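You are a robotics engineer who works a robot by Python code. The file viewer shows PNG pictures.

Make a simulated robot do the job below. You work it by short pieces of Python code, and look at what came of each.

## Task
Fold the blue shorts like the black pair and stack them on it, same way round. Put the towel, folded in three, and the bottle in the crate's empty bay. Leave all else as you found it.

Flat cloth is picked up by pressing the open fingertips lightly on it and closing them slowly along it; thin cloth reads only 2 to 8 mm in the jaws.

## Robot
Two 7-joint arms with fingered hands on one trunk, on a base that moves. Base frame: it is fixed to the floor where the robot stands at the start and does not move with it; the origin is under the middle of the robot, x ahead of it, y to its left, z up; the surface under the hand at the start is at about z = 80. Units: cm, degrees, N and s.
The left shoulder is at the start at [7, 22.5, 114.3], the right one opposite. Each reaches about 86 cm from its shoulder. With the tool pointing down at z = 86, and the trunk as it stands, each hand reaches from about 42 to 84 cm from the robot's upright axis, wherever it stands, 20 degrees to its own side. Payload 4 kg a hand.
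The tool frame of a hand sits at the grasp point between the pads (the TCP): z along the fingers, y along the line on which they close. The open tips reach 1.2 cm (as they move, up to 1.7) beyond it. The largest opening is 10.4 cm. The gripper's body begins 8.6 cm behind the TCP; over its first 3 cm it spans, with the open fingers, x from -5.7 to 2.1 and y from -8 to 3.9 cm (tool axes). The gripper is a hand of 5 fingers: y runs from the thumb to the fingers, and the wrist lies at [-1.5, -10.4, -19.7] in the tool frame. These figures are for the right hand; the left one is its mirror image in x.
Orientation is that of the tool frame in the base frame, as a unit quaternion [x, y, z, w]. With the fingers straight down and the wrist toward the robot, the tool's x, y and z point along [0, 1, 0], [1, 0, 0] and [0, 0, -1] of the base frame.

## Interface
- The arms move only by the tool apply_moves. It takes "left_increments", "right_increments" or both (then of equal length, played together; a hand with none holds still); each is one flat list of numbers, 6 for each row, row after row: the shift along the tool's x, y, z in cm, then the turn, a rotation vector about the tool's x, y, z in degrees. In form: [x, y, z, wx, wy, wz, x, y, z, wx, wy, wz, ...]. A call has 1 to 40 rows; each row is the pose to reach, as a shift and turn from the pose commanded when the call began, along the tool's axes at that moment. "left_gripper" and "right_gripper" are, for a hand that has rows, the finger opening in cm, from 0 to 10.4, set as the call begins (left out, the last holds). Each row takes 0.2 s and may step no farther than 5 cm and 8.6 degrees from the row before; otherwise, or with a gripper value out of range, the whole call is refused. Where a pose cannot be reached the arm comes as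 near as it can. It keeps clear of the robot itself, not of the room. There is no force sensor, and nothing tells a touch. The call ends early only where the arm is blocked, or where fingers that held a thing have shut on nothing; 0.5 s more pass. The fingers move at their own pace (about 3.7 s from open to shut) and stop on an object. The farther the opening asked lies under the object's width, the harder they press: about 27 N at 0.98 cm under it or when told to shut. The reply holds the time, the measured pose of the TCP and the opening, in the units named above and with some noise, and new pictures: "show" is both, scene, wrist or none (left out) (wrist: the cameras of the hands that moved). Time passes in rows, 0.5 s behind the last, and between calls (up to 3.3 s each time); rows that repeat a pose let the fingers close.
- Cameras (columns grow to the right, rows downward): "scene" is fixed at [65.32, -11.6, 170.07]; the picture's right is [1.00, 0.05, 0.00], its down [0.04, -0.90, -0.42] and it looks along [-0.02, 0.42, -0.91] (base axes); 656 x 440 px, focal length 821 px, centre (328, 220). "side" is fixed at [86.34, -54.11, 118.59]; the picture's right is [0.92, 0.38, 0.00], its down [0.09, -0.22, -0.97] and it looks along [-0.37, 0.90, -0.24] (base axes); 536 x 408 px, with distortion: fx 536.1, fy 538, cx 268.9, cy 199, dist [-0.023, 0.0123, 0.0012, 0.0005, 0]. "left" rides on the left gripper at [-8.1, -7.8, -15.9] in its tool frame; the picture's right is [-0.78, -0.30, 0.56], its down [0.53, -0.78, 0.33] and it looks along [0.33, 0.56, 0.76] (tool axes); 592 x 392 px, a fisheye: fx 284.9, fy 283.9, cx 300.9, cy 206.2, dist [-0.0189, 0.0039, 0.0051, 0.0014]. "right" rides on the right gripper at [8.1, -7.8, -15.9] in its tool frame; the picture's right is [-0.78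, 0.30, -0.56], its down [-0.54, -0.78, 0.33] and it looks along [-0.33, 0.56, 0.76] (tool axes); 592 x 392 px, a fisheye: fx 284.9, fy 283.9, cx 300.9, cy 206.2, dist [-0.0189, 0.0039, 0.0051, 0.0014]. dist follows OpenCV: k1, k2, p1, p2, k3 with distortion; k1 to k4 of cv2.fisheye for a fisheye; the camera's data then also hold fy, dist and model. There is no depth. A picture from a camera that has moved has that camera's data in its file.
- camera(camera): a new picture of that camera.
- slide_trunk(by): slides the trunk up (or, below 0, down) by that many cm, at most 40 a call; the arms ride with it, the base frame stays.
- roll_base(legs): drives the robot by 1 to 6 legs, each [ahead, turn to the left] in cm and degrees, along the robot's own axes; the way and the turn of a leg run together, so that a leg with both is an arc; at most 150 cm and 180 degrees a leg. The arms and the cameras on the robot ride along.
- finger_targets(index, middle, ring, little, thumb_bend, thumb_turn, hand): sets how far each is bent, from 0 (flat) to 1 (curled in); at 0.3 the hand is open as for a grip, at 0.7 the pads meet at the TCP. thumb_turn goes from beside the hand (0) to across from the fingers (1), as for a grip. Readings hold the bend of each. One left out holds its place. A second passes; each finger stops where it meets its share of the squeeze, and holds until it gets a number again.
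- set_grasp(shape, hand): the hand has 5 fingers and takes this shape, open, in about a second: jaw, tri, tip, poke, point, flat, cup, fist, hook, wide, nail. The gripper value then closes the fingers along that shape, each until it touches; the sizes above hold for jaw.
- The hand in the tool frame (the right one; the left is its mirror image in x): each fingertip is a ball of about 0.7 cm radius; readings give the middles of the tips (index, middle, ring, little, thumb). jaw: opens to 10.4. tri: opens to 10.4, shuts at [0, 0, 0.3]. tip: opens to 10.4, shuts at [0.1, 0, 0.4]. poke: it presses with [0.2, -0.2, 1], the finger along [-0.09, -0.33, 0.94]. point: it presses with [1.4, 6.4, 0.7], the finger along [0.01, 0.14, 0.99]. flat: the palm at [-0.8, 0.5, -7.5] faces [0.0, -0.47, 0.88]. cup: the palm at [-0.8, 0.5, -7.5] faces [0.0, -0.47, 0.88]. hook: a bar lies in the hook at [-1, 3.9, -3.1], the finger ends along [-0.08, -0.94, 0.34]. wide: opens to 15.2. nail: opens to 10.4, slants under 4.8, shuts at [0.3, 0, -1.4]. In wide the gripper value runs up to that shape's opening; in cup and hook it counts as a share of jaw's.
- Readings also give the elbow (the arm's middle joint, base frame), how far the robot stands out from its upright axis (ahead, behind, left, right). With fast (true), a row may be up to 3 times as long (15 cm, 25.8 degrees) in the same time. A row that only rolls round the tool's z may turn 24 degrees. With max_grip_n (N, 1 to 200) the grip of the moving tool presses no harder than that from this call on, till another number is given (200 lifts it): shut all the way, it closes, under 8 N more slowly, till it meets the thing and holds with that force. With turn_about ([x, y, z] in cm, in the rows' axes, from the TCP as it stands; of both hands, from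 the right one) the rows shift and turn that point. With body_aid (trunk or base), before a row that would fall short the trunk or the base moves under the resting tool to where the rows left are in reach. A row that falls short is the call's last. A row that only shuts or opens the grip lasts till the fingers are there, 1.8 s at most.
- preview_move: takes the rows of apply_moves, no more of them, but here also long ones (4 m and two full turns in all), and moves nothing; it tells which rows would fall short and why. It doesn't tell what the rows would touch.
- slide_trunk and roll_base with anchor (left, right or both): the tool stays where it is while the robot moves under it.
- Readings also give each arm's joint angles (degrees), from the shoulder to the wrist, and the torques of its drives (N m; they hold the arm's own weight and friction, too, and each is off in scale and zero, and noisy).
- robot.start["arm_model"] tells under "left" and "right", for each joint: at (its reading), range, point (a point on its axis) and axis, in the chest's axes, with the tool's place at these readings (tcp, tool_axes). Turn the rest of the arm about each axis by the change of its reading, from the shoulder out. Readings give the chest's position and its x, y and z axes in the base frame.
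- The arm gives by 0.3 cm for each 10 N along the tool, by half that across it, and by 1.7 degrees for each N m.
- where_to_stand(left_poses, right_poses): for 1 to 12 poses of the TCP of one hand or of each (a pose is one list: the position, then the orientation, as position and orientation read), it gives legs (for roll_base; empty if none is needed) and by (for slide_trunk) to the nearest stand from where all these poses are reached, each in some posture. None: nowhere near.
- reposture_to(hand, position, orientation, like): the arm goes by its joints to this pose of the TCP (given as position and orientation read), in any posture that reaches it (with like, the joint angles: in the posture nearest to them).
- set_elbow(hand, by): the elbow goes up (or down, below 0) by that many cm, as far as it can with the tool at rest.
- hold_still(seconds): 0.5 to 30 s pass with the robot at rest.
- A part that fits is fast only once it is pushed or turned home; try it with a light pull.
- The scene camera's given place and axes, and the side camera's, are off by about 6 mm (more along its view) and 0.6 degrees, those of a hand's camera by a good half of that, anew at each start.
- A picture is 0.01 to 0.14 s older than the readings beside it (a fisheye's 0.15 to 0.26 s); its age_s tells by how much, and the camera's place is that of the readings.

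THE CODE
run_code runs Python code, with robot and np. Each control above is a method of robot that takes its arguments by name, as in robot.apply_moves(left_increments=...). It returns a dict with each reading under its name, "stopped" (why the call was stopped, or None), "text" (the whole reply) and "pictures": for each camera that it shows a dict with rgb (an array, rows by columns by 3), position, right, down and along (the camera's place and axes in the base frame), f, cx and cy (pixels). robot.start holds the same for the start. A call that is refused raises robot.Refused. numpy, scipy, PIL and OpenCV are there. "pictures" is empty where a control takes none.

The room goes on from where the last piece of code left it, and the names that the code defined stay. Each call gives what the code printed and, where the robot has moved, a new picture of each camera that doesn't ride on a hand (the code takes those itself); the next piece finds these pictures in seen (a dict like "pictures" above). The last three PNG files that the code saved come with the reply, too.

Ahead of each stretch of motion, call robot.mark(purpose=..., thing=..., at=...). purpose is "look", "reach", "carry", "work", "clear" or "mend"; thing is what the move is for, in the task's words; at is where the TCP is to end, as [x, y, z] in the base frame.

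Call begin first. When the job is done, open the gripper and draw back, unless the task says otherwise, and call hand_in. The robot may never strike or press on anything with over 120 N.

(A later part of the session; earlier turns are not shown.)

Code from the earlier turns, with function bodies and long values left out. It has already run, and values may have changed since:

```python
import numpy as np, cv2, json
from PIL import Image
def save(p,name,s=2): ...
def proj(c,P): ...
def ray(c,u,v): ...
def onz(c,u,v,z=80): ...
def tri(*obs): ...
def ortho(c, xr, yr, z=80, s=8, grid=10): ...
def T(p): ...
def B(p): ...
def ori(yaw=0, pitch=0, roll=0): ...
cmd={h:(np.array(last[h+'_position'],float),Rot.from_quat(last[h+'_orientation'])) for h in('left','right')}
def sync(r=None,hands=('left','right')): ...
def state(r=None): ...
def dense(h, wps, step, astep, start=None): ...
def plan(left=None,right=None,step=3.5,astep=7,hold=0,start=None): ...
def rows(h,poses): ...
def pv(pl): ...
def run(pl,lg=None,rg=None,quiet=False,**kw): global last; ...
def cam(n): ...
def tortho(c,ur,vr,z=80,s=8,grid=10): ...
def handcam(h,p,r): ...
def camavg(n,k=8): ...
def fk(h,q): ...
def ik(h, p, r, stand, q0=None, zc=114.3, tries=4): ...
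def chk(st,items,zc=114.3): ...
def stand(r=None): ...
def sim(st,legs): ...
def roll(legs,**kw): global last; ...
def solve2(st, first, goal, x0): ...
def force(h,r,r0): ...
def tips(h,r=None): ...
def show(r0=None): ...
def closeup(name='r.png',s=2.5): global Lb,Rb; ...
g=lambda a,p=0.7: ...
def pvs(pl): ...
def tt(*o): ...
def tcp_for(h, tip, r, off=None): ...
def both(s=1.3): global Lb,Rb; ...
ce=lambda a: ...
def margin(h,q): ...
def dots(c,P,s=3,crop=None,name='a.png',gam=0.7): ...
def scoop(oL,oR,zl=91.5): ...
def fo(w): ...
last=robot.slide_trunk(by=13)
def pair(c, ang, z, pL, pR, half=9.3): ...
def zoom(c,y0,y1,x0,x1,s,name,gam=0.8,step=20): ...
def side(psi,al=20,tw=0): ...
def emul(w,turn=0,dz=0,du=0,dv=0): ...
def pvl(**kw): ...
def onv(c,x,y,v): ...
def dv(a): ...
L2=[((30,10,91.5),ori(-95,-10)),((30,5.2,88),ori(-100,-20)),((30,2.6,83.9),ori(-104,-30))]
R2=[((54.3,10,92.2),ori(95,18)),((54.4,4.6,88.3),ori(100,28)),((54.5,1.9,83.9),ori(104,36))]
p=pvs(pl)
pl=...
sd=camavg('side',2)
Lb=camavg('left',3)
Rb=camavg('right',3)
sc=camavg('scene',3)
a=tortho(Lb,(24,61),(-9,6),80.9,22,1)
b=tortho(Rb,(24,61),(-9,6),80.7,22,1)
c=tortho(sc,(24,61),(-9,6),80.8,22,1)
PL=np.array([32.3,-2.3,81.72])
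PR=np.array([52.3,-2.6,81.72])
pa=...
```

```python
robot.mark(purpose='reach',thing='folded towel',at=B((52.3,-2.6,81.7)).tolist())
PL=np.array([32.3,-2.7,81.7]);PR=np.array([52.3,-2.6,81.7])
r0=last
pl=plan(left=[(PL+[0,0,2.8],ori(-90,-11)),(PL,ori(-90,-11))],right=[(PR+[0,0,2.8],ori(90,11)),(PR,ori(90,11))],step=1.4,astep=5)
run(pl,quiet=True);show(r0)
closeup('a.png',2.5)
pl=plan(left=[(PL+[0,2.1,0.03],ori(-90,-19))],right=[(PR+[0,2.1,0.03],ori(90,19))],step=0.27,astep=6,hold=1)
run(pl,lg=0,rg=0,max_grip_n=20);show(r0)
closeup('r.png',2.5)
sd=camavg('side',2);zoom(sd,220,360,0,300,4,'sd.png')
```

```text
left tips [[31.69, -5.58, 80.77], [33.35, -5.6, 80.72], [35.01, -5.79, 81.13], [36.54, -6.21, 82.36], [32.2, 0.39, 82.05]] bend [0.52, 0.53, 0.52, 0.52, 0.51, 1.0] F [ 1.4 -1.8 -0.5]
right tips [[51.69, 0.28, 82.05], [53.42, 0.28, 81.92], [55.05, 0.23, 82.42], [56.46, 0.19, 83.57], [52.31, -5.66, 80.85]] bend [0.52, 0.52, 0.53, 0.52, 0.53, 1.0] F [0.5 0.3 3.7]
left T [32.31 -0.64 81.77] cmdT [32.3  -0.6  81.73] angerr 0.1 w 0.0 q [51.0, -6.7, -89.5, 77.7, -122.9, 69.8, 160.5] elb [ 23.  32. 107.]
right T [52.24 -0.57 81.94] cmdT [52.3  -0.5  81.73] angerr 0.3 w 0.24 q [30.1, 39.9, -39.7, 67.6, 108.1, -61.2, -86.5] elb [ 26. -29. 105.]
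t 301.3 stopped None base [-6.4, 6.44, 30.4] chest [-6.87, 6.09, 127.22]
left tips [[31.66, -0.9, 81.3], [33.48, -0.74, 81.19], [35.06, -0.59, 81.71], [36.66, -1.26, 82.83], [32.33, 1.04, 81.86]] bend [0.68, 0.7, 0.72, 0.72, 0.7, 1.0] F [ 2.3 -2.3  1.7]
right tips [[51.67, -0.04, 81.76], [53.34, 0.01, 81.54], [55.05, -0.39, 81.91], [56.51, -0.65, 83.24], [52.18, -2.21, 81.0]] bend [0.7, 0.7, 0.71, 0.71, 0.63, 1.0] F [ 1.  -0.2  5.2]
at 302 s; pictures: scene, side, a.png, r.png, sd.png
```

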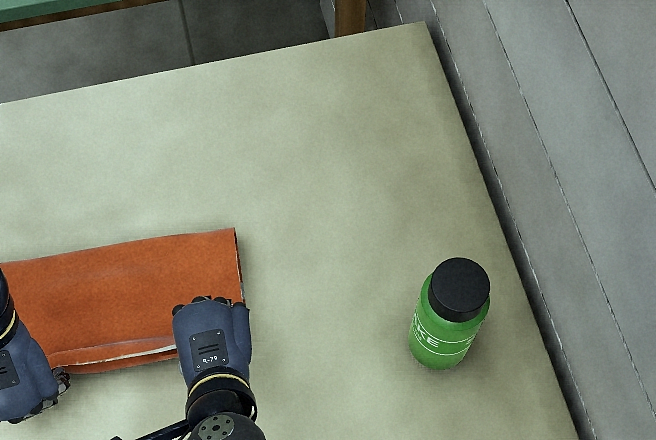

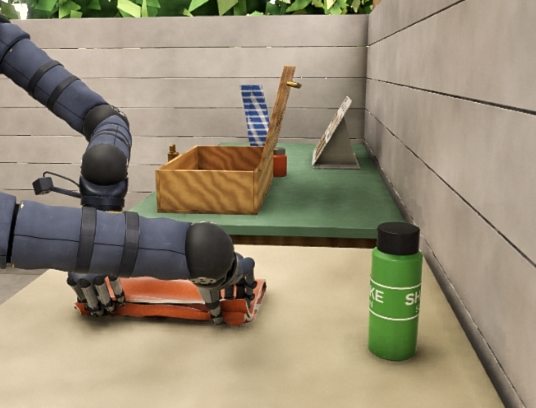

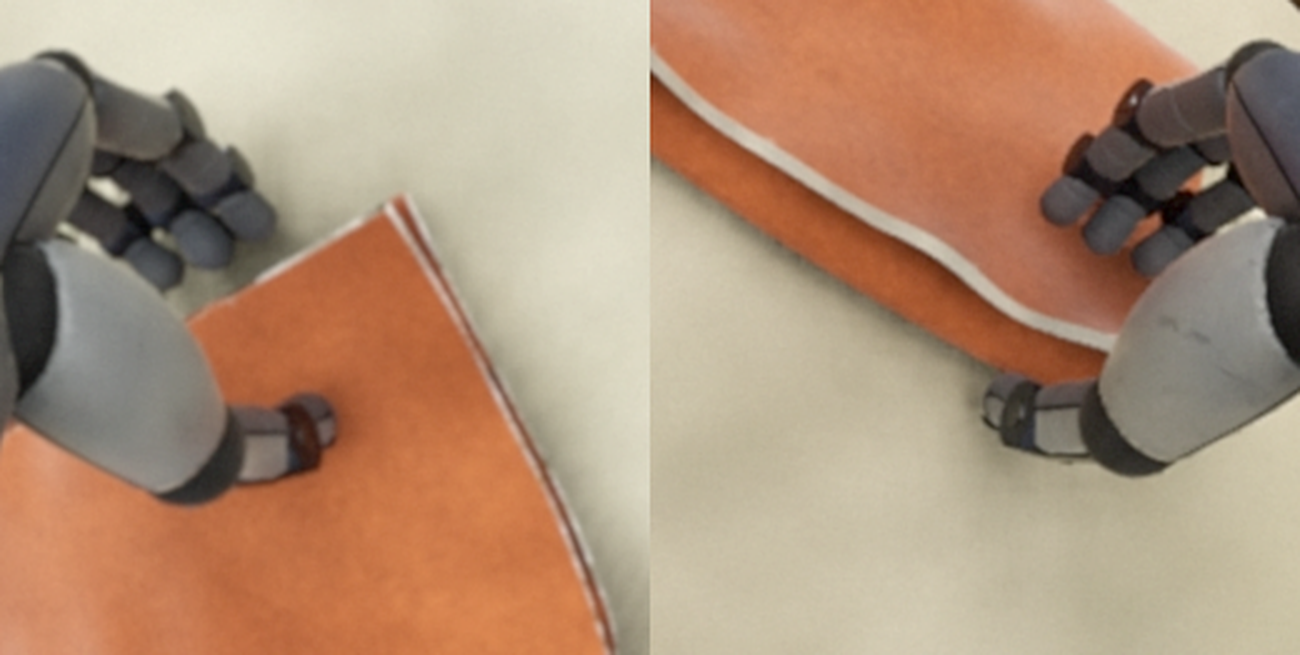

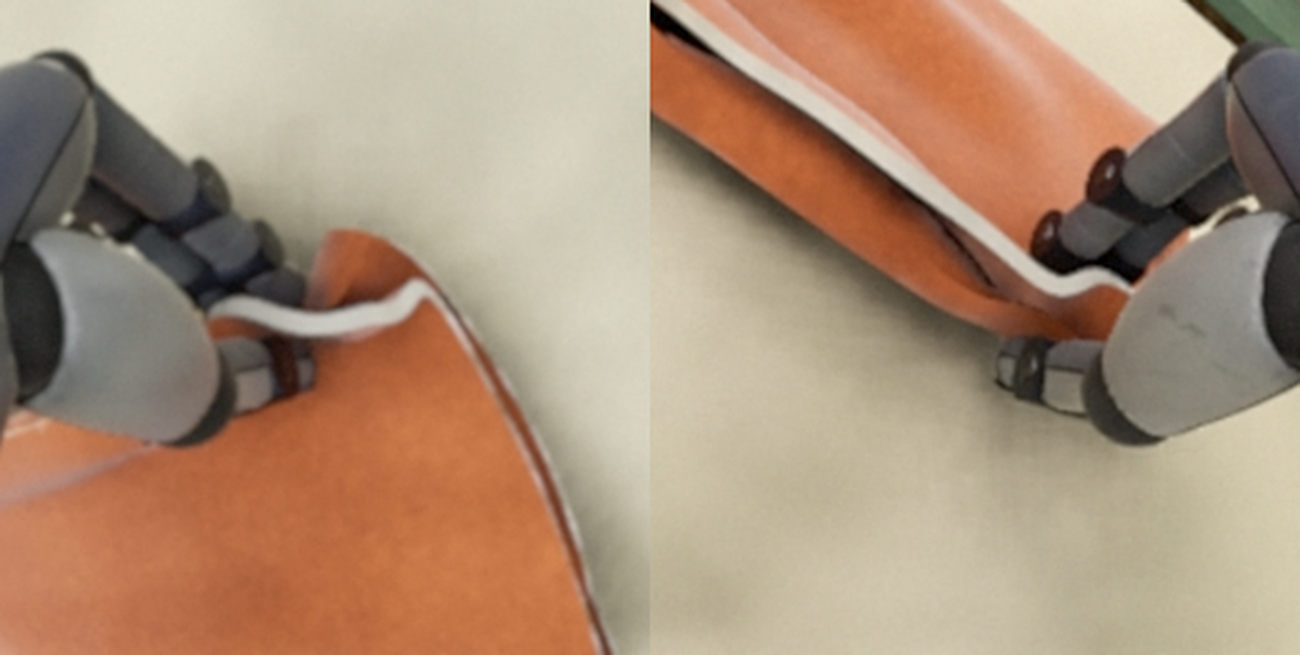

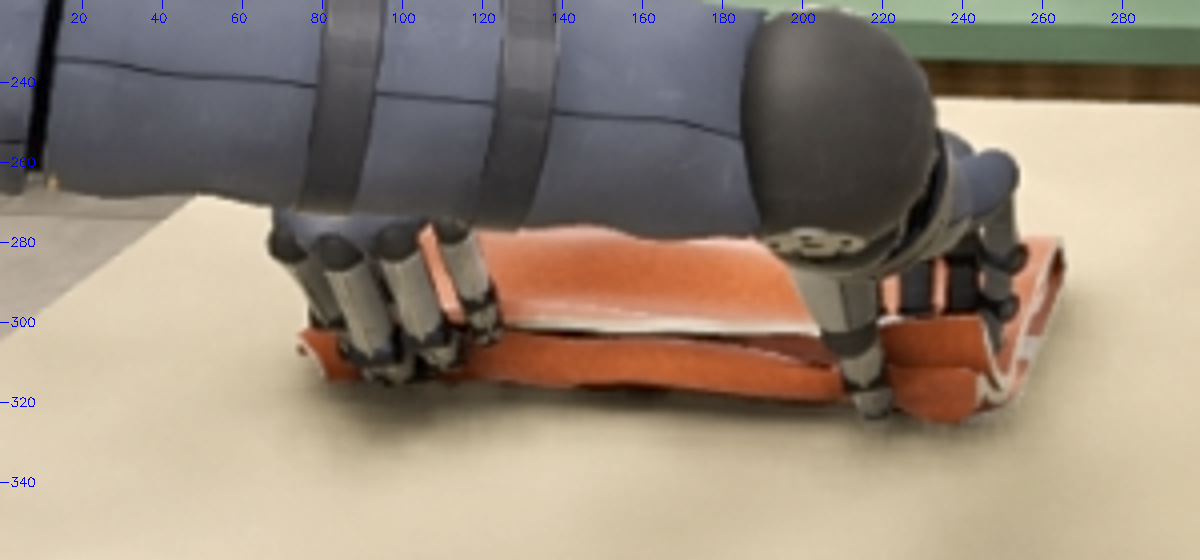

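```python
robot.mark(purpose='carry',thing='folded towel',at=B((60,-113.5,83)).tolist())
pl=plan(left=[((32.3,0.2,85),ori(-90,-17)),((32.3,2.5,90),ori(-90,-12))],right=[((52.3,0.3,85),ori(90,17)),((52.3,2.5,90),ori(90,12))],step=1.3,astep=5)
run(pl);show()
closeup('r.png',2.5)
sd=camavg('side',2);zoom(sd,200,360,0,300,4,'sd.png')
```

```text
left T [32.28  2.48 89.97] cmdT [32.3  2.5 90. ] angerr 0.2 w 0.0 q [54.9, 3.1, -81.9, 94.7, -117.4, 73.8, 162.5] elb [ 23.  38. 108.]
right T [52.27  2.44 89.94] cmdT [52.3  2.5 90. ] angerr 0.3 w 0.0 q [38.6, 44.5, -46.0, 83.2, 98.3, -60.4, -63.0] elb [ 28. -30. 109.]
t 303.8 stopped None base [-6.4, 6.44, 30.3] chest [-6.79, 6.13, 127.3]
left tips [[31.09, 2.33, 89.58], [33.61, 2.36, 89.45], [35.07, 2.39, 89.92], [36.63, 1.98, 91.11], [32.31, 3.54, 89.71]] bend [0.7, 0.7, 0.72, 0.72, 0.7, 1.0] F 
right tips [[51.64, 2.75, 89.65], [53.07, 2.87, 89.41], [55.01, 2.48, 89.91], [56.57, 2.25, 91.11], [52.24, 1.2, 89.29]] bend [0.7, 0.71, 0.72, 0.72, 0.66, 1.0] F
at 304 s; pictures: scene, side, r.png, sd.png
```

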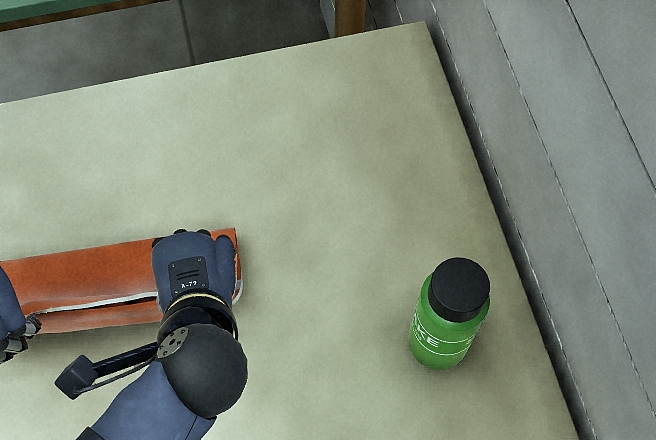

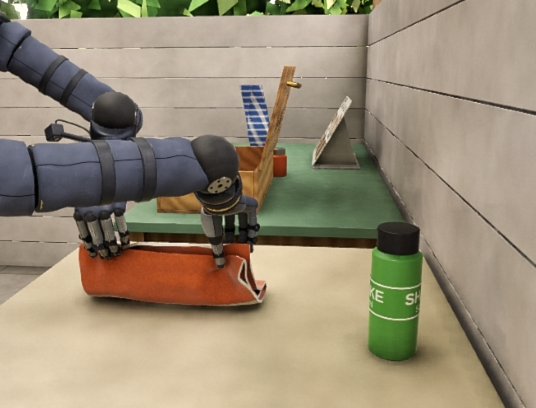

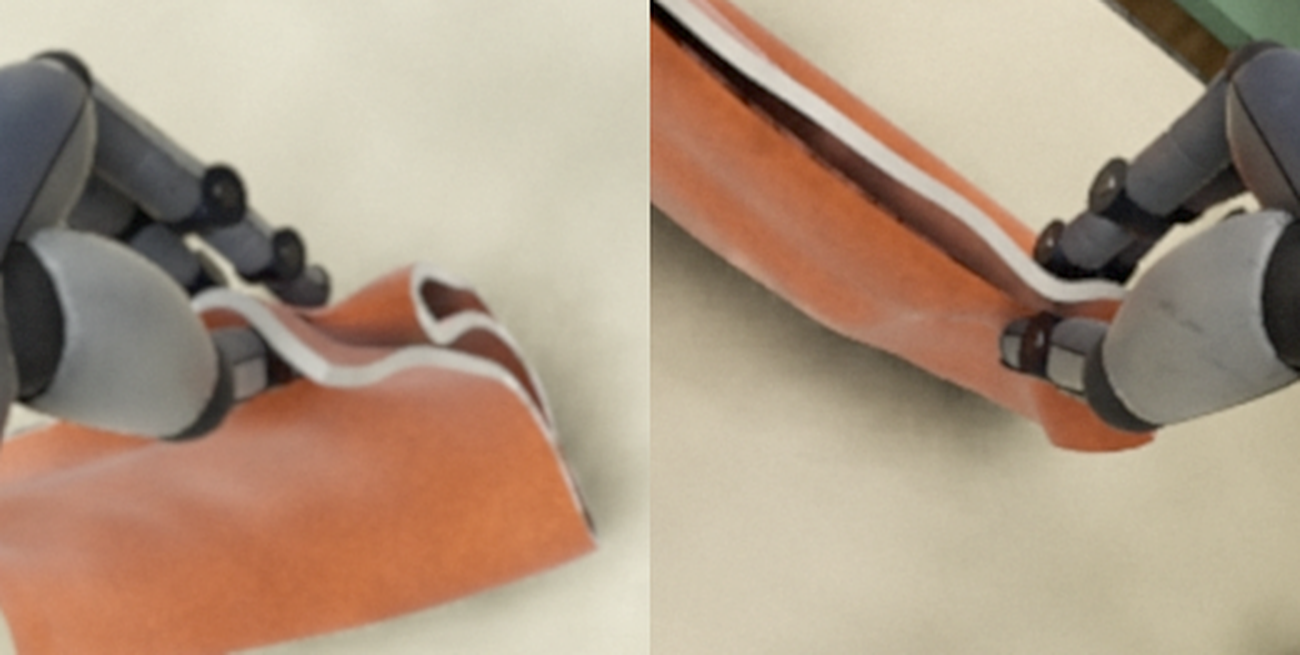

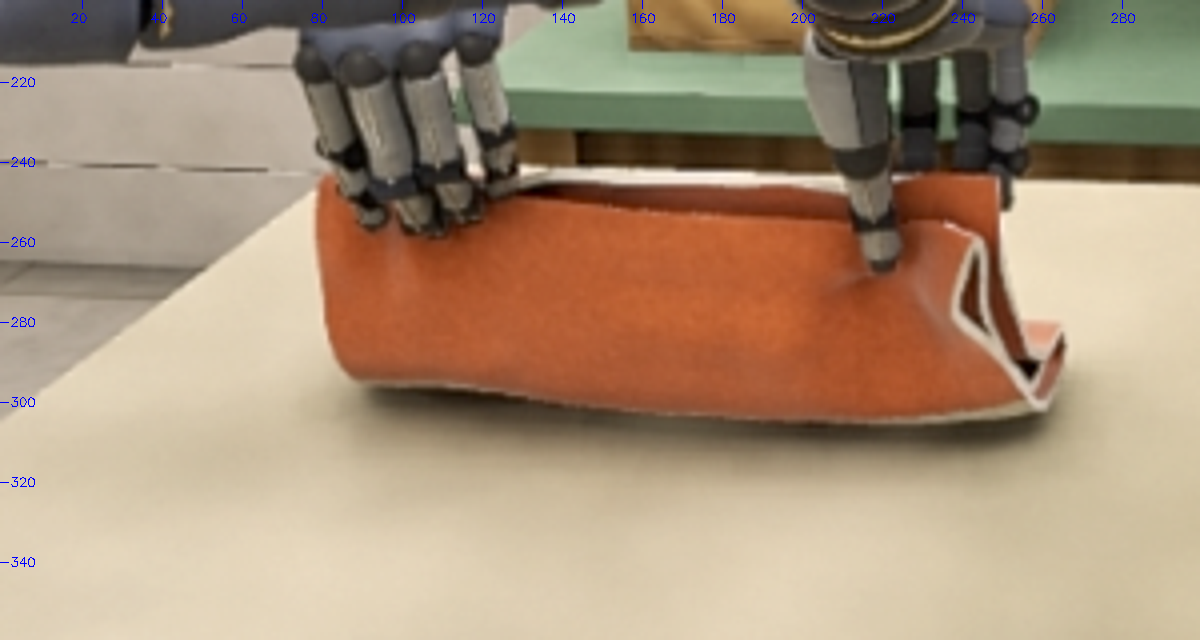

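```python
pl=plan(left=[((32.8,7.5,96),ori(-90,-5)),((34.5,10,101),ori(-89,0)),((39.1,11.3,106),ori(-88.3,0))],right=[((52.8,7.5,96),ori(90,5)),((54.5,10.3,101),ori(91,0)),((59.1,11.9,106),ori(91.7,0))],step=1.8,astep=5)
p=pvs(pl);print(p)
run(pl)
both(1.3)
sd=camavg('side',2);zoom(sd,100,330,60,340,4,'sd.png')
st=stand();print(st)
legs=solve2(st,[[-3,78]],np.array([-3.5,-102,12]),[-106,0,-1,-80])
```

```text
every row is in reach
left T [ 39.11  11.3  106.  ] cmdT [ 39.1  11.3 106. ] angerr 0.3 w 0.0 q [65.5, 16.1, -62.3, 98.9, -94.3, 79.8, 152.5] elb [ 24.  46. 115.]
right T [ 59.1   11.83 105.92] cmdT [ 59.1  11.9 106. ] angerr 0.4 w 0.0 q [69.6, 26.6, -53.6, 68.1, 88.3, -80.1, -44.7] elb [ 38. -19. 118.]
t 307.0 stopped None base [-6.4, 6.44, 30.3] chest [-6.78, 6.12, 127.25]
[-4.27946222  8.00748419 13.6       ]
legs [[-3.0, 78.0], [-106.8, 0.3], [-1.4, -79.9]] end [  -3.5 -102.    12. ] u range -6.0 -2.7
at 308 s; pictures: scene, side, r.png, sd.png
```

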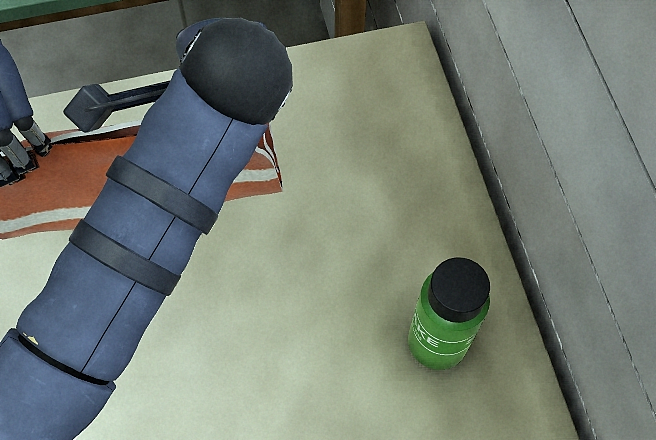

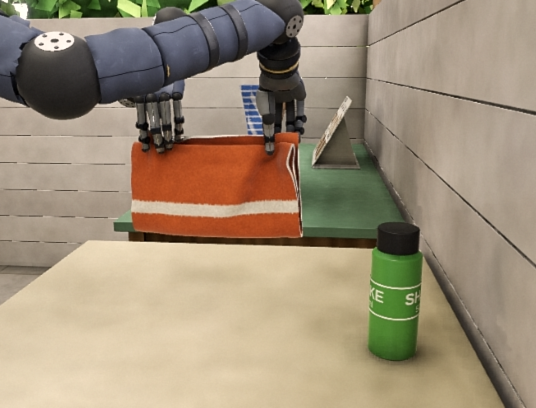

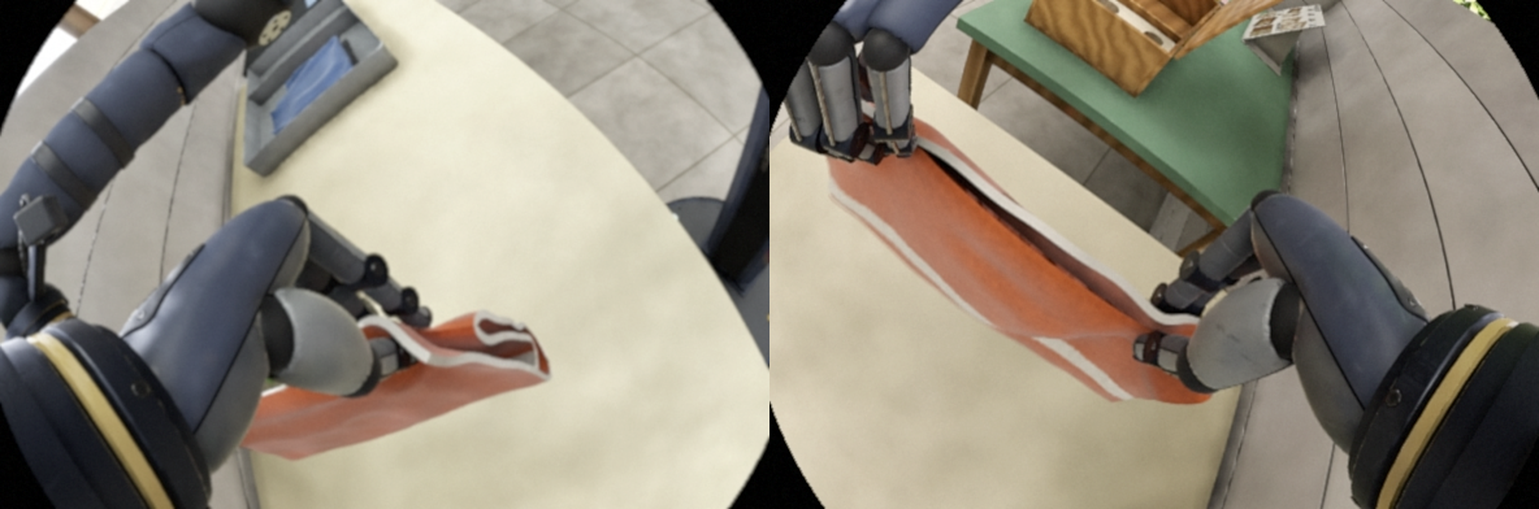

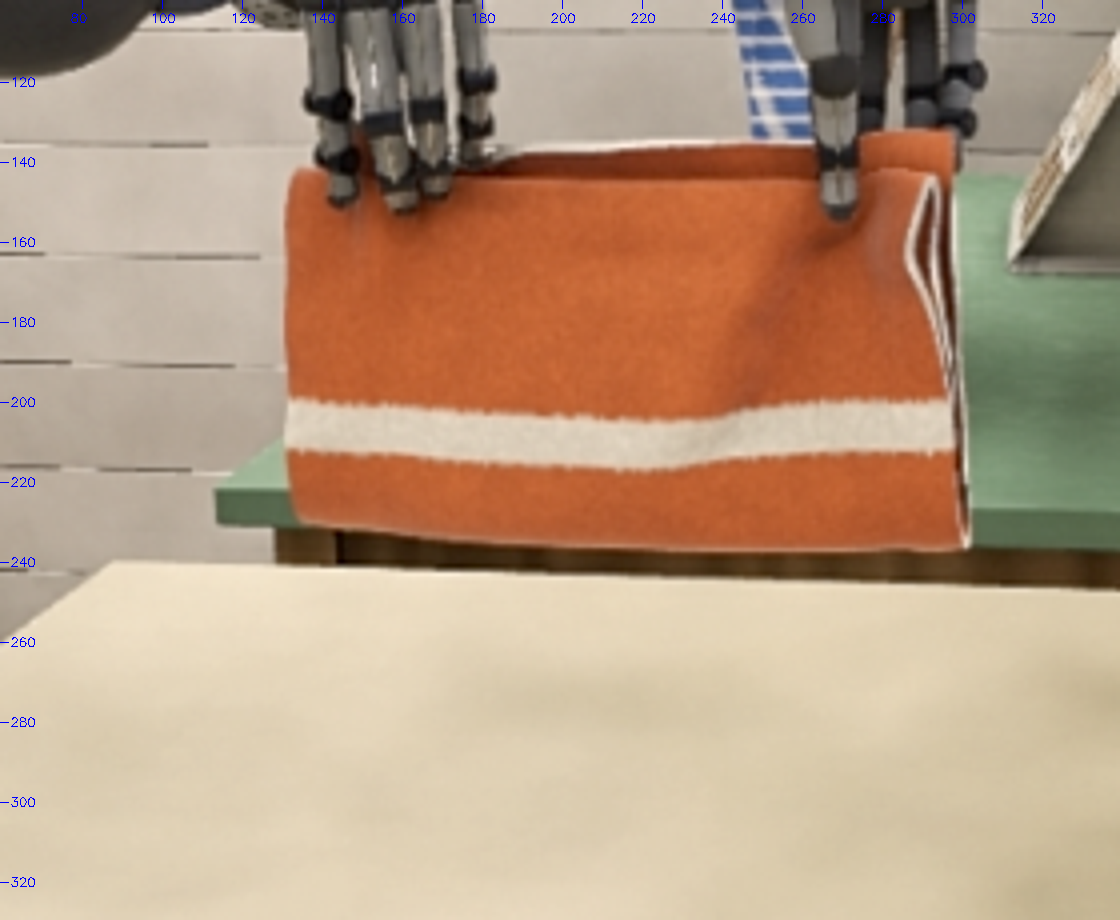

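```python
for x,ys in ((150,(142,205.5,231)),(220,(144,210,236)),(280,(142,205.5,237))):
    print([onv(sd,x,y,10.5).tolist() for y in ys])
roll(legs)
both(1.3)
```

```text
[[38.3, 10.5, 106.6], [37.7, 10.5, 95.6], [37.5, 10.5, 91.0]]
[[50.2, 10.5, 106.4], [50.0, 10.5, 95.1], [49.9, 10.5, 90.5]]
[[60.2, 10.5, 106.9], [60.3, 10.5, 96.2], [60.3, 10.5, 90.7]]
time: 323.8
left_position: [52.97, -62.5, 105.96]
left_orientation: [0.903, 0.429, 0.001, 0.0]
left_gripper_width: 0.0
left_shape: jaw
left_bend: [0.7, 0.68, 0.71, 0.72, 0.7, 1.0]
left_fingertips: [[-1.13, 0.05, 0.45], [1.35, 0.6, 0.62], [2.79, 0.09, 0.03], [4.35, 0.24, -1.21], [0.26, -0.82, 0.43]]
left_joint angles: [65.3, 16.2, -62.3, 99.1, -94.5, 79.4, 152.4]
left_joint torques: [16.41, -1.99, 6.86, 2.38, 0.45, -0.63, 0.02]
left_elbow: [16.9, -51.7, 114.6]
right_position: [65.57, -46.96, 105.92]
right_orientation: [-0.43, 0.903, 0.0, -0.001]
right_gripper_width: 0.0
right_shape: jaw
right_bend: [0.7, 0.71, 0.72, 0.72, 0.66, 1.0]
right_fingertips: [[0.56, 0.31, 0.38], [-0.88, 0.19, 0.35], [-2.74, 0.04, 0.04], [-4.3, 0.07, -1.18], [0.29, -1.39, 0.43]]
right_joint angles: [69.5, 26.5, -53.4, 67.8, 88.4, -80.2, -45.3]
right_joint torques: [18.63, 1.12, 6.44, 2.85, 0.31, 0.56, -0.09]
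right_elbow: [75.1, -82.5, 117.8]
trunk travel left (down, up): [-76.8, 17.2]
robot x, y, heading: [26.78, -97.84, 62.8]
stands out: [70.0, 27.0, 37.0, 44.0]
chest position: [26.93, -97.93, 127.26]
chest axes: [[0.4561, 0.8899, -0.0003], [-0.8899, 0.4561, 0.0001], [0.0002, 0.0002, 1.0]]
stopped in leg 3: the robot was blocked (the scanner: something stands in the base's way); the commanded pose is now the measured one
left T [ 32.78 -75.09 105.96] cmdT [ 32.78 -75.09 105.96] angerr 0.0 w 0.0 q [65.3, 16.2, -62.3, 99.1, -94.5, 79.4, 152.4] elb [  1. -54. 115.]
right T [ 49.31 -63.82 105.92] cmdT [ 49.31 -63.82 105.92] angerr 0.0 w 0.0 q [69.5, 26.5, -53.4, 67.8, 88.4, -80.2, -45.3] elb [  48. -101.  118.]
t 323.8 stopped stopped in leg 3: the robot was blocked (the scanner: something stands in the base's way); the commanded pose is now the measured one base [26.78, -97.84, 62.8] chest [26.93, -97.93, 127.26]
stand [  -2.5 -101.4   46.1]
at 324 s; pictures: scene, side, r.png
```

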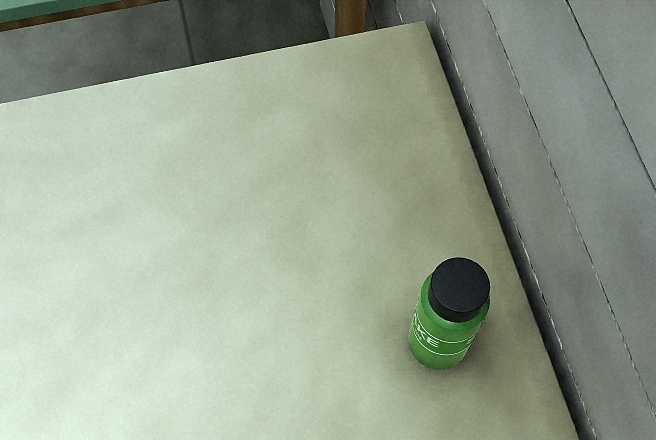

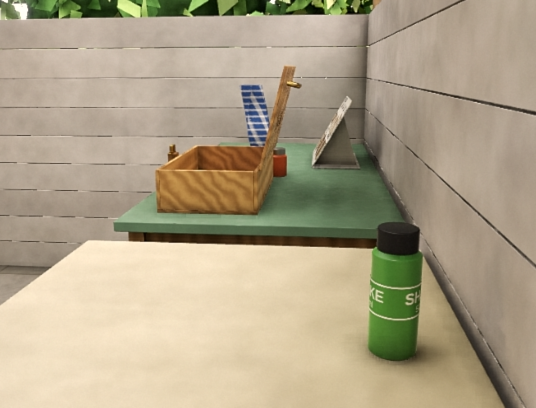

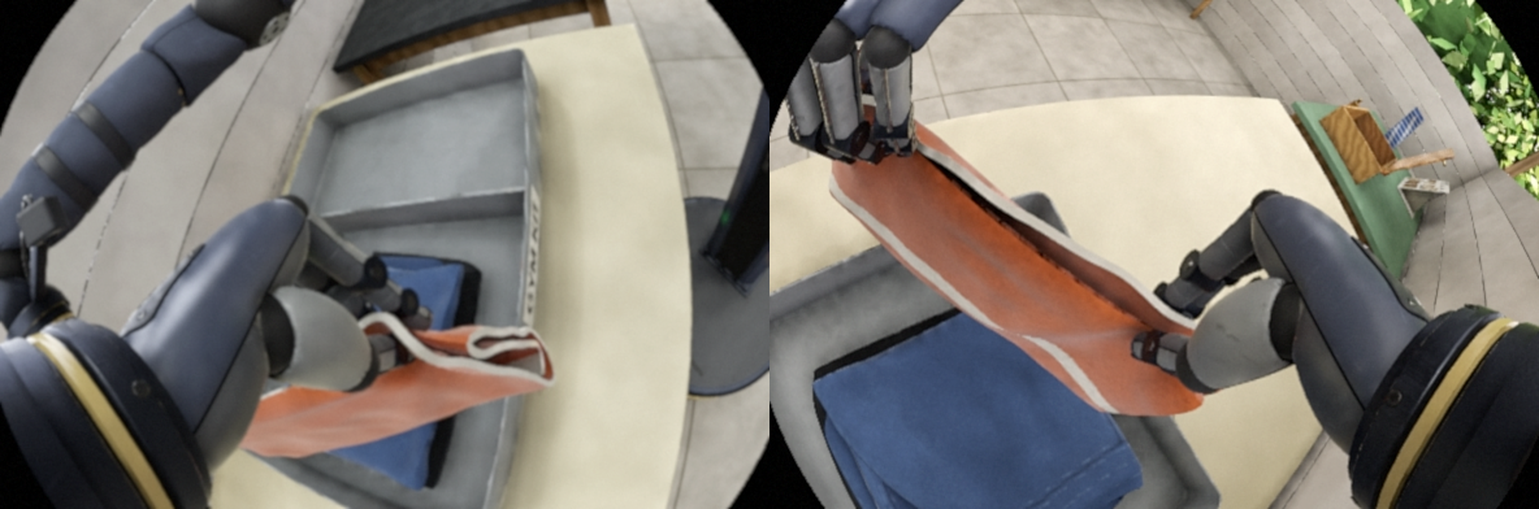

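```python
Lb=camavg('left',4);Rb=camavg('right',4)
zoom(Lb,0,392,380,592,3,'r.png',gam=0.6)
a=tortho(Lb,(-45,45),(-165,-65),0,7,10);b=tortho(Lb,(-45,45),(-165,-65),20,7,10)
Image.fromarray(np.hstack([g(a,0.7),g(b,0.7)])).save('o.png')
print({k:robot.start[k] for k in robot.start if k not in('pictures','arm_model','text')}.keys())
print(robot.start['text'][-900:])
```

```text
dict_keys(['stopped', 'time', 'left_position', 'left_orientation', 'left_gripper_width', 'left_shape', 'left_bend', 'left_fingertips', 'left_joint angles', 'left_joint torques', 'left_elbow', 'right_position', 'right_orientation', 'right_gripper_width', 'right_shape', 'right_bend', 'right_fingertips', 'right_joint angles', 'right_joint torques', 'right_elbow', 'trunk travel left (down, up)', 'robot x, y, heading', 'stands out', 'chest position', 'chest axes'])
, 5.68, -1.94], [0.03, -5.9, 0.19]]
left_joint angles: [47.2, 69.4, -27.5, 127.1, 64.1, -89.8, 44.0]
left_joint torques: [9.41, 6.48, 6.78, 0.23, -0.6, 0.62, -0.01]
left_elbow: [17.4, 53.1, 107.1]
right_position: [52.75, -13.14, 104.73]
right_orientation: [0.707, 0.707, 0.0, 0.0]
right_gripper_width: 10.36
right_shape: jaw
right_bend: [0.3, 0.3, 0.3, 0.3, 0.3, 0.97]
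right_fingertips: [[0.67, 5.82, 0.29], [-1.03, 5.98, 0.44], [-2.8, 5.96, 0.01], [-4.3, 5.67, -1.8], [-0.06, -5.85, 0.21]]
right_joint angles: [102.0, 43.0, -85.2, 115.5, -111.7, 86.7, -107.6]
right_joint torques: [14.45, -0.92, 7.39, -1.54, -0.88, -0.33, -0.1]
right_elbow: [31.9, -43.5, 119.8]
trunk travel left (down, up): [-63.8, 30.2]
robot x, y, heading: [0.21, -0.12, -0.1]
stands out: [60.0, 27.0, 61.0, 50.0]
chest position: [0.02, 0.01, 114.32]
chest axes: [[1.0, 0.0, -0.0002], [0.0, 1.0, -0.0001], [0.0002, 0.0001, 1.0]]
at 324 s; pictures: r.png, o.png
```

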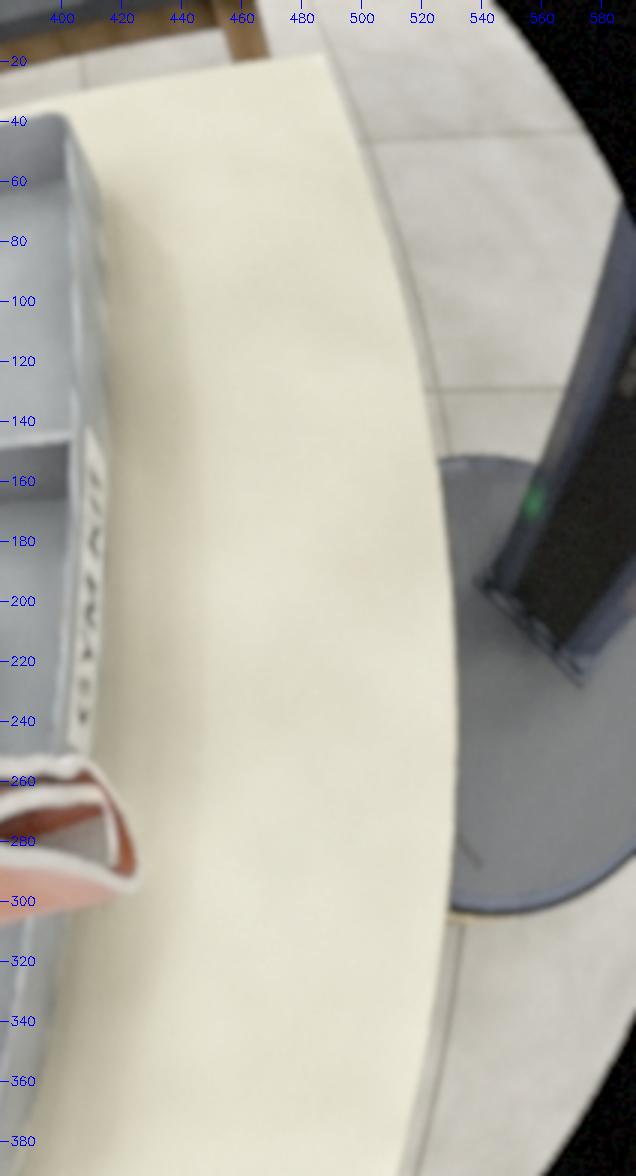

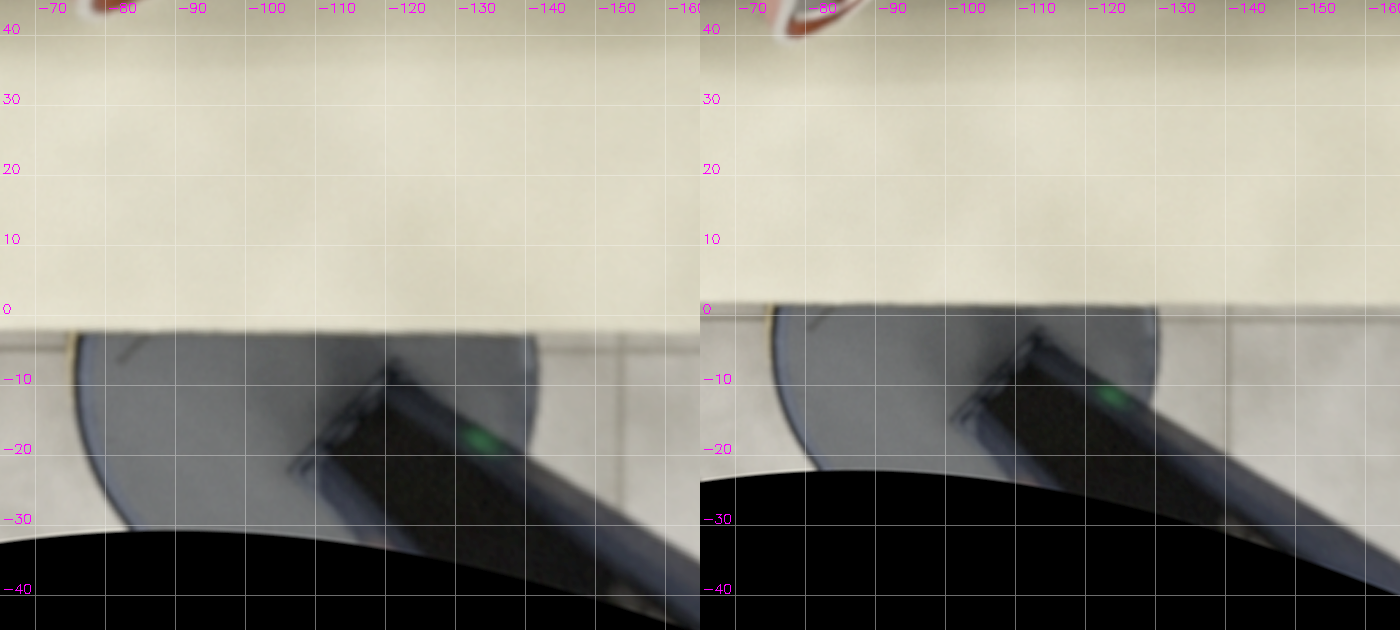

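```python
roll([[0,-34]])
both(1.3)
```

```text
time: 326.1
left_position: [53.42, -62.84, 105.96]
left_orientation: [0.906, 0.423, 0.001, 0.0]
left_gripper_width: 0.0
left_shape: jaw
left_bend: [0.7, 0.68, 0.71, 0.72, 0.7, 1.0]
left_fingertips: [[-1.13, 0.05, 0.45], [1.35, 0.6, 0.62], [2.79, 0.09, 0.03], [4.35, 0.24, -1.21], [0.21, -0.76, 0.39]]
left_joint angles: [65.3, 16.2, -62.3, 99.1, -94.5, 79.4, 152.4]
left_joint torques: [16.62, -2.02, 7.03, 2.39, 0.4, -0.54, 0.0]
left_elbow: [17.5, -51.6, 114.6]
right_position: [66.22, -47.46, 105.92]
right_orientation: [-0.425, 0.905, 0.0, -0.001]
right_gripper_width: 0.0
right_shape: jaw
right_bend: [0.7, 0.71, 0.72, 0.72, 0.66, 1.0]
right_fingertips: [[0.56, 0.31, 0.38], [-0.88, 0.19, 0.35], [-2.74, 0.04, 0.04], [-4.3, 0.07, -1.18], [0.29, -1.39, 0.43]]
right_joint angles: [69.5, 26.5, -53.4, 67.8, 88.4, -80.2, -45.3]
right_joint torques: [18.31, 0.82, 6.67, 3.46, 0.28, 0.57, -0.1]
right_elbow: [75.2, -83.1, 117.8]
trunk travel left (down, up): [-76.8, 17.2]
robot x, y, heading: [26.74, -98.05, 62.0]
stands out: [70.0, 27.0, 37.0, 44.0]
chest position: [26.93, -97.93, 127.26]
chest axes: [[0.4673, 0.8841, -0.0003], [-0.8841, 0.4673, 0.0001], [0.0002, 0.0002, 1.0]]
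stopped in leg 1: the robot was blocked (the scanner: something stands in the base's way); the commanded pose is now the measured one
left T [ 33.11 -75.54 105.96] cmdT [ 33.11 -75.54 105.96] angerr 0.0 w 0.0 q [65.3, 16.2, -62.3, 99.1, -94.5, 79.4, 152.4] elb [  2. -54. 115.]
right T [ 49.79 -64.49 105.92] cmdT [ 49.79 -64.49 105.92] angerr 0.0 w 0.0 q [69.5, 26.5, -53.4, 67.8, 88.4, -80.2, -45.3] elb [  48. -101.  118.]
t 326.1 stopped stopped in leg 1: the robot was blocked (the scanner: something stands in the base's way); the commanded pose is now the measured one base [26.74, -98.05, 62.0] chest [26.93, -97.93, 127.26]
stand [  -2.6 -101.6   45.3]
at 326 s; pictures: scene, side, r.png
```

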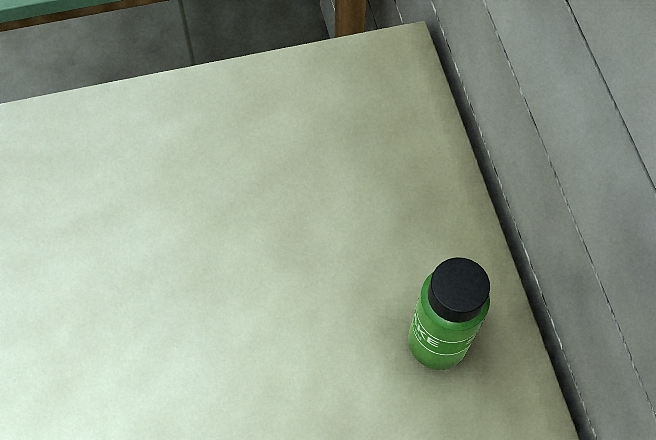

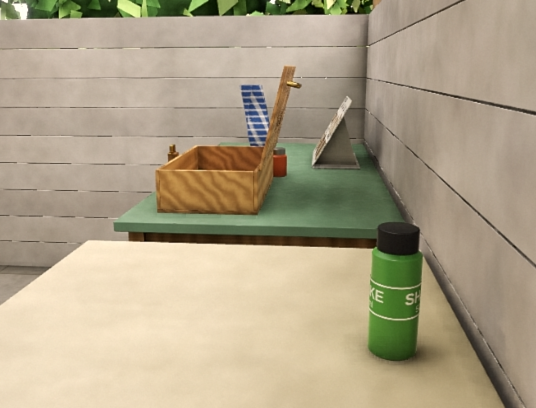

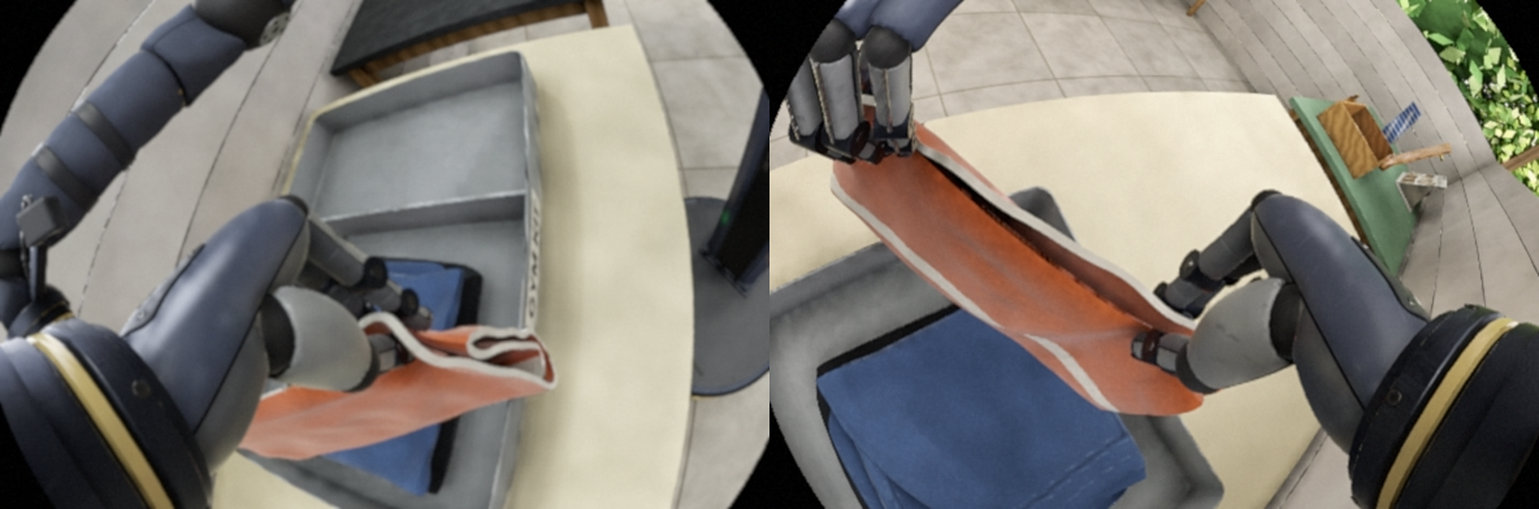

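```python
lg=[[7,4],[-4,-41]]
tr=sim(stand(),lg);print(tr[19].round(1),tr[-1].round(1),np.hypot(tr[:,0]-19,tr[:,1]+128).round(1)[::4])
robot.mark(purpose='mend',thing='folded towel, base clear of the table leg',at=B((60,-100,106)).tolist())
roll(lg)
both(1.3)
```

```text
[  2.2 -96.5  49.3] [ -1.2 -98.3   8.3] [34.1 34.3 34.6 35.  35.4 35.7 35.5 35.4 35.5 35.7]
left T [ 43.01 -98.83 105.96] cmdT [ 43.01 -98.83 105.96] angerr 0.0 w 0.0 q [65.3, 16.2, -62.3, 99.1, -94.5, 79.4, 152.4] elb [ 31. -63. 115.]
right T [  62.96 -100.03  105.89] cmdT [  62.96 -100.03  105.89] angerr 0.0 w 0.0 q [69.4, 26.5, -53.4, 67.8, 88.4, -80.2, -45.3] elb [  40. -128.  118.]
t 329.5 stopped None base [27.66, -94.69, 25.1] chest [27.31, -94.4, 127.26]
stand [ -0.7 -98.6   8.4]
at 330 s; pictures: scene, side, r.png
```

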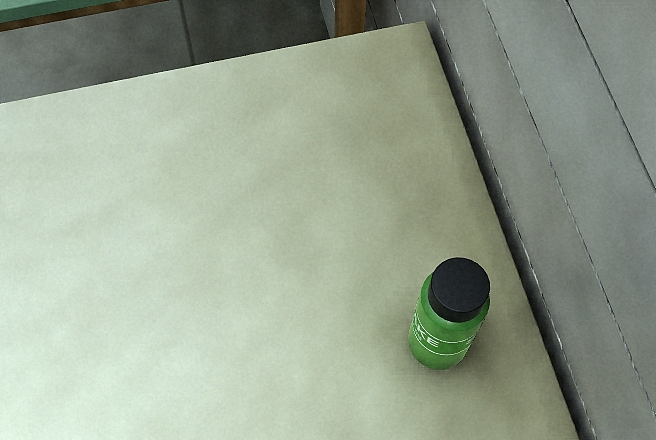

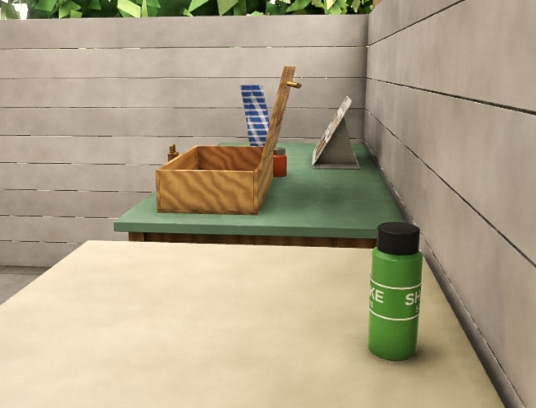

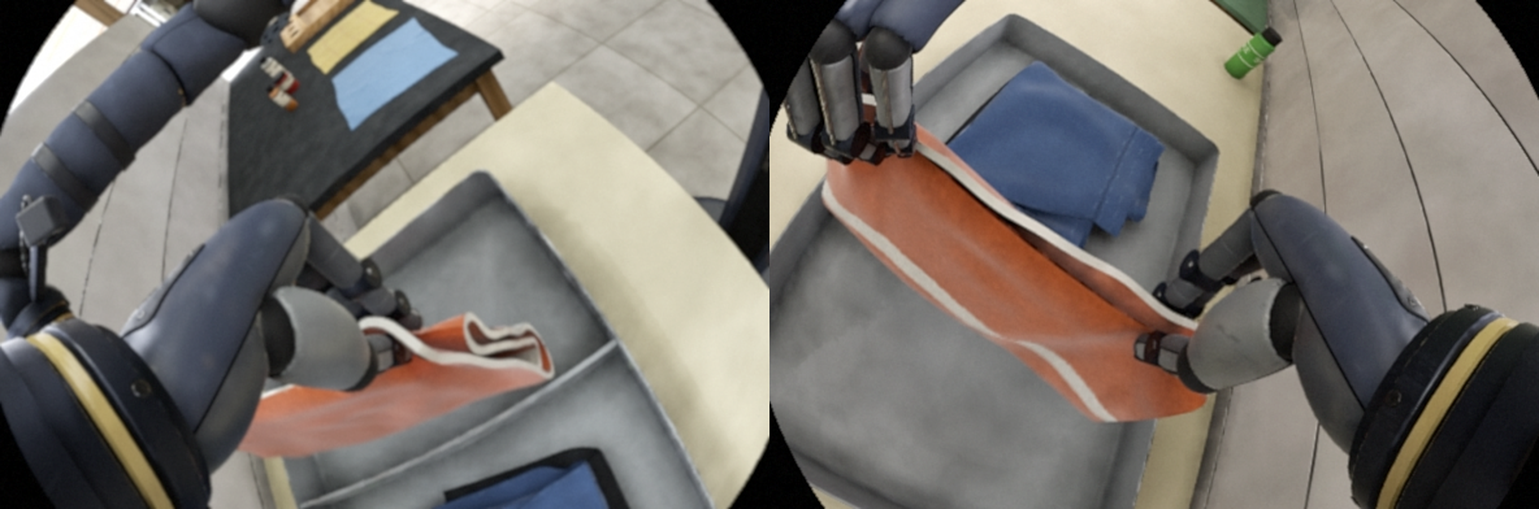

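```python
Lb=camavg('left',4);Rb=camavg('right',4)
last=Lb.get('r',last)
print(T(Lb['position']),T(Rb['position']))
a=tortho(Lb,(28,82),(-128,-88),86,13,5);b=tortho(Rb,(28,82),(-128,-88),86,13,5)
Image.fromarray(np.hstack([g(a,0.8),g(b,0.8)])).save('o.png')
a=tortho(Lb,(28,82),(-128,-88),80.6,13,5);b=tortho(Rb,(28,82),(-128,-88),80.6,13,5)
Image.fromarray(np.hstack([g(a,0.8),g(b,0.8)])).save('o2.png')
```

```text
[ 35.43646398 -90.43746746 121.8       ] [  54.45675518 -107.35676185  121.72      ]
at 332 s; pictures: o.png, o2.png
```

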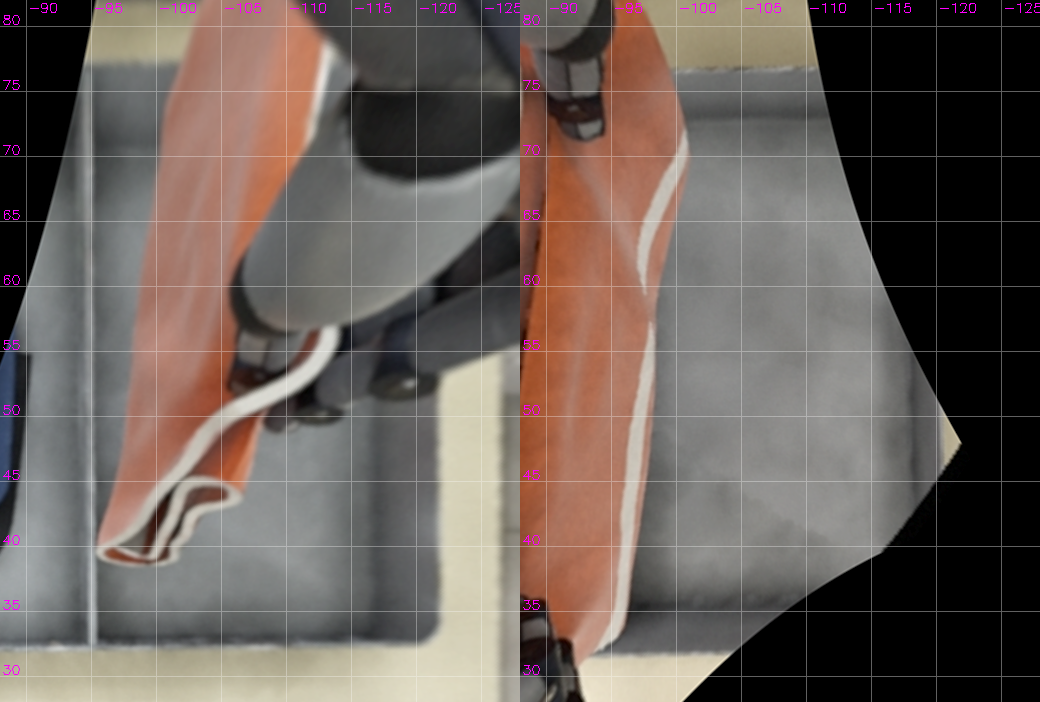

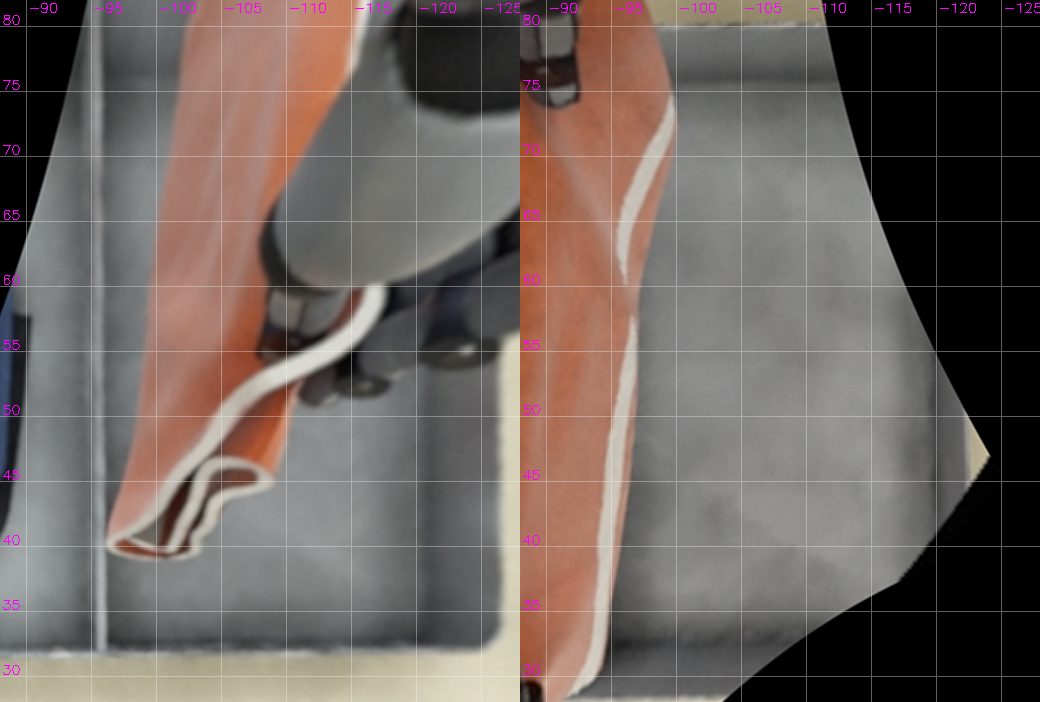

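```python
robot.mark(purpose='carry',thing='folded towel',at=B((58.8,-113,83.2)).tolist())
# the hand cameras give the settled TCP places
for h,c,off in (('left',Lb,[-8.1,-7.8,-15.9]),('right',Rb,[8.1,-7.8,-15.9])):
    print(h,T(c['position']-cmd[h][1].apply(off)).round(2),T(cmd[h][0]).round(2))
W=[(-99.3,101,0),(-99.6,97,0),(-101,94.5,3),(-107,88.3,10),(-111.6,84.6,15),(-112.8,83.3,16)]
pl=plan(left=[((38.9,v,z),ori(-90,-p)) for v,z,p in W],right=[((58.9,v,z),ori(90,p)) for v,z,p in W],step=1.6,astep=5)
p=pvs(pl);print(len(pl['left']),p)
```

```text
left [ 43.04 -98.75 105.92] [ 43.01 -98.83 105.96]
right [ 62.98 -99.98 105.84] [  62.96 -100.03  105.89]
22 every row is in reach
at 332 s; pictures: scene, side
```

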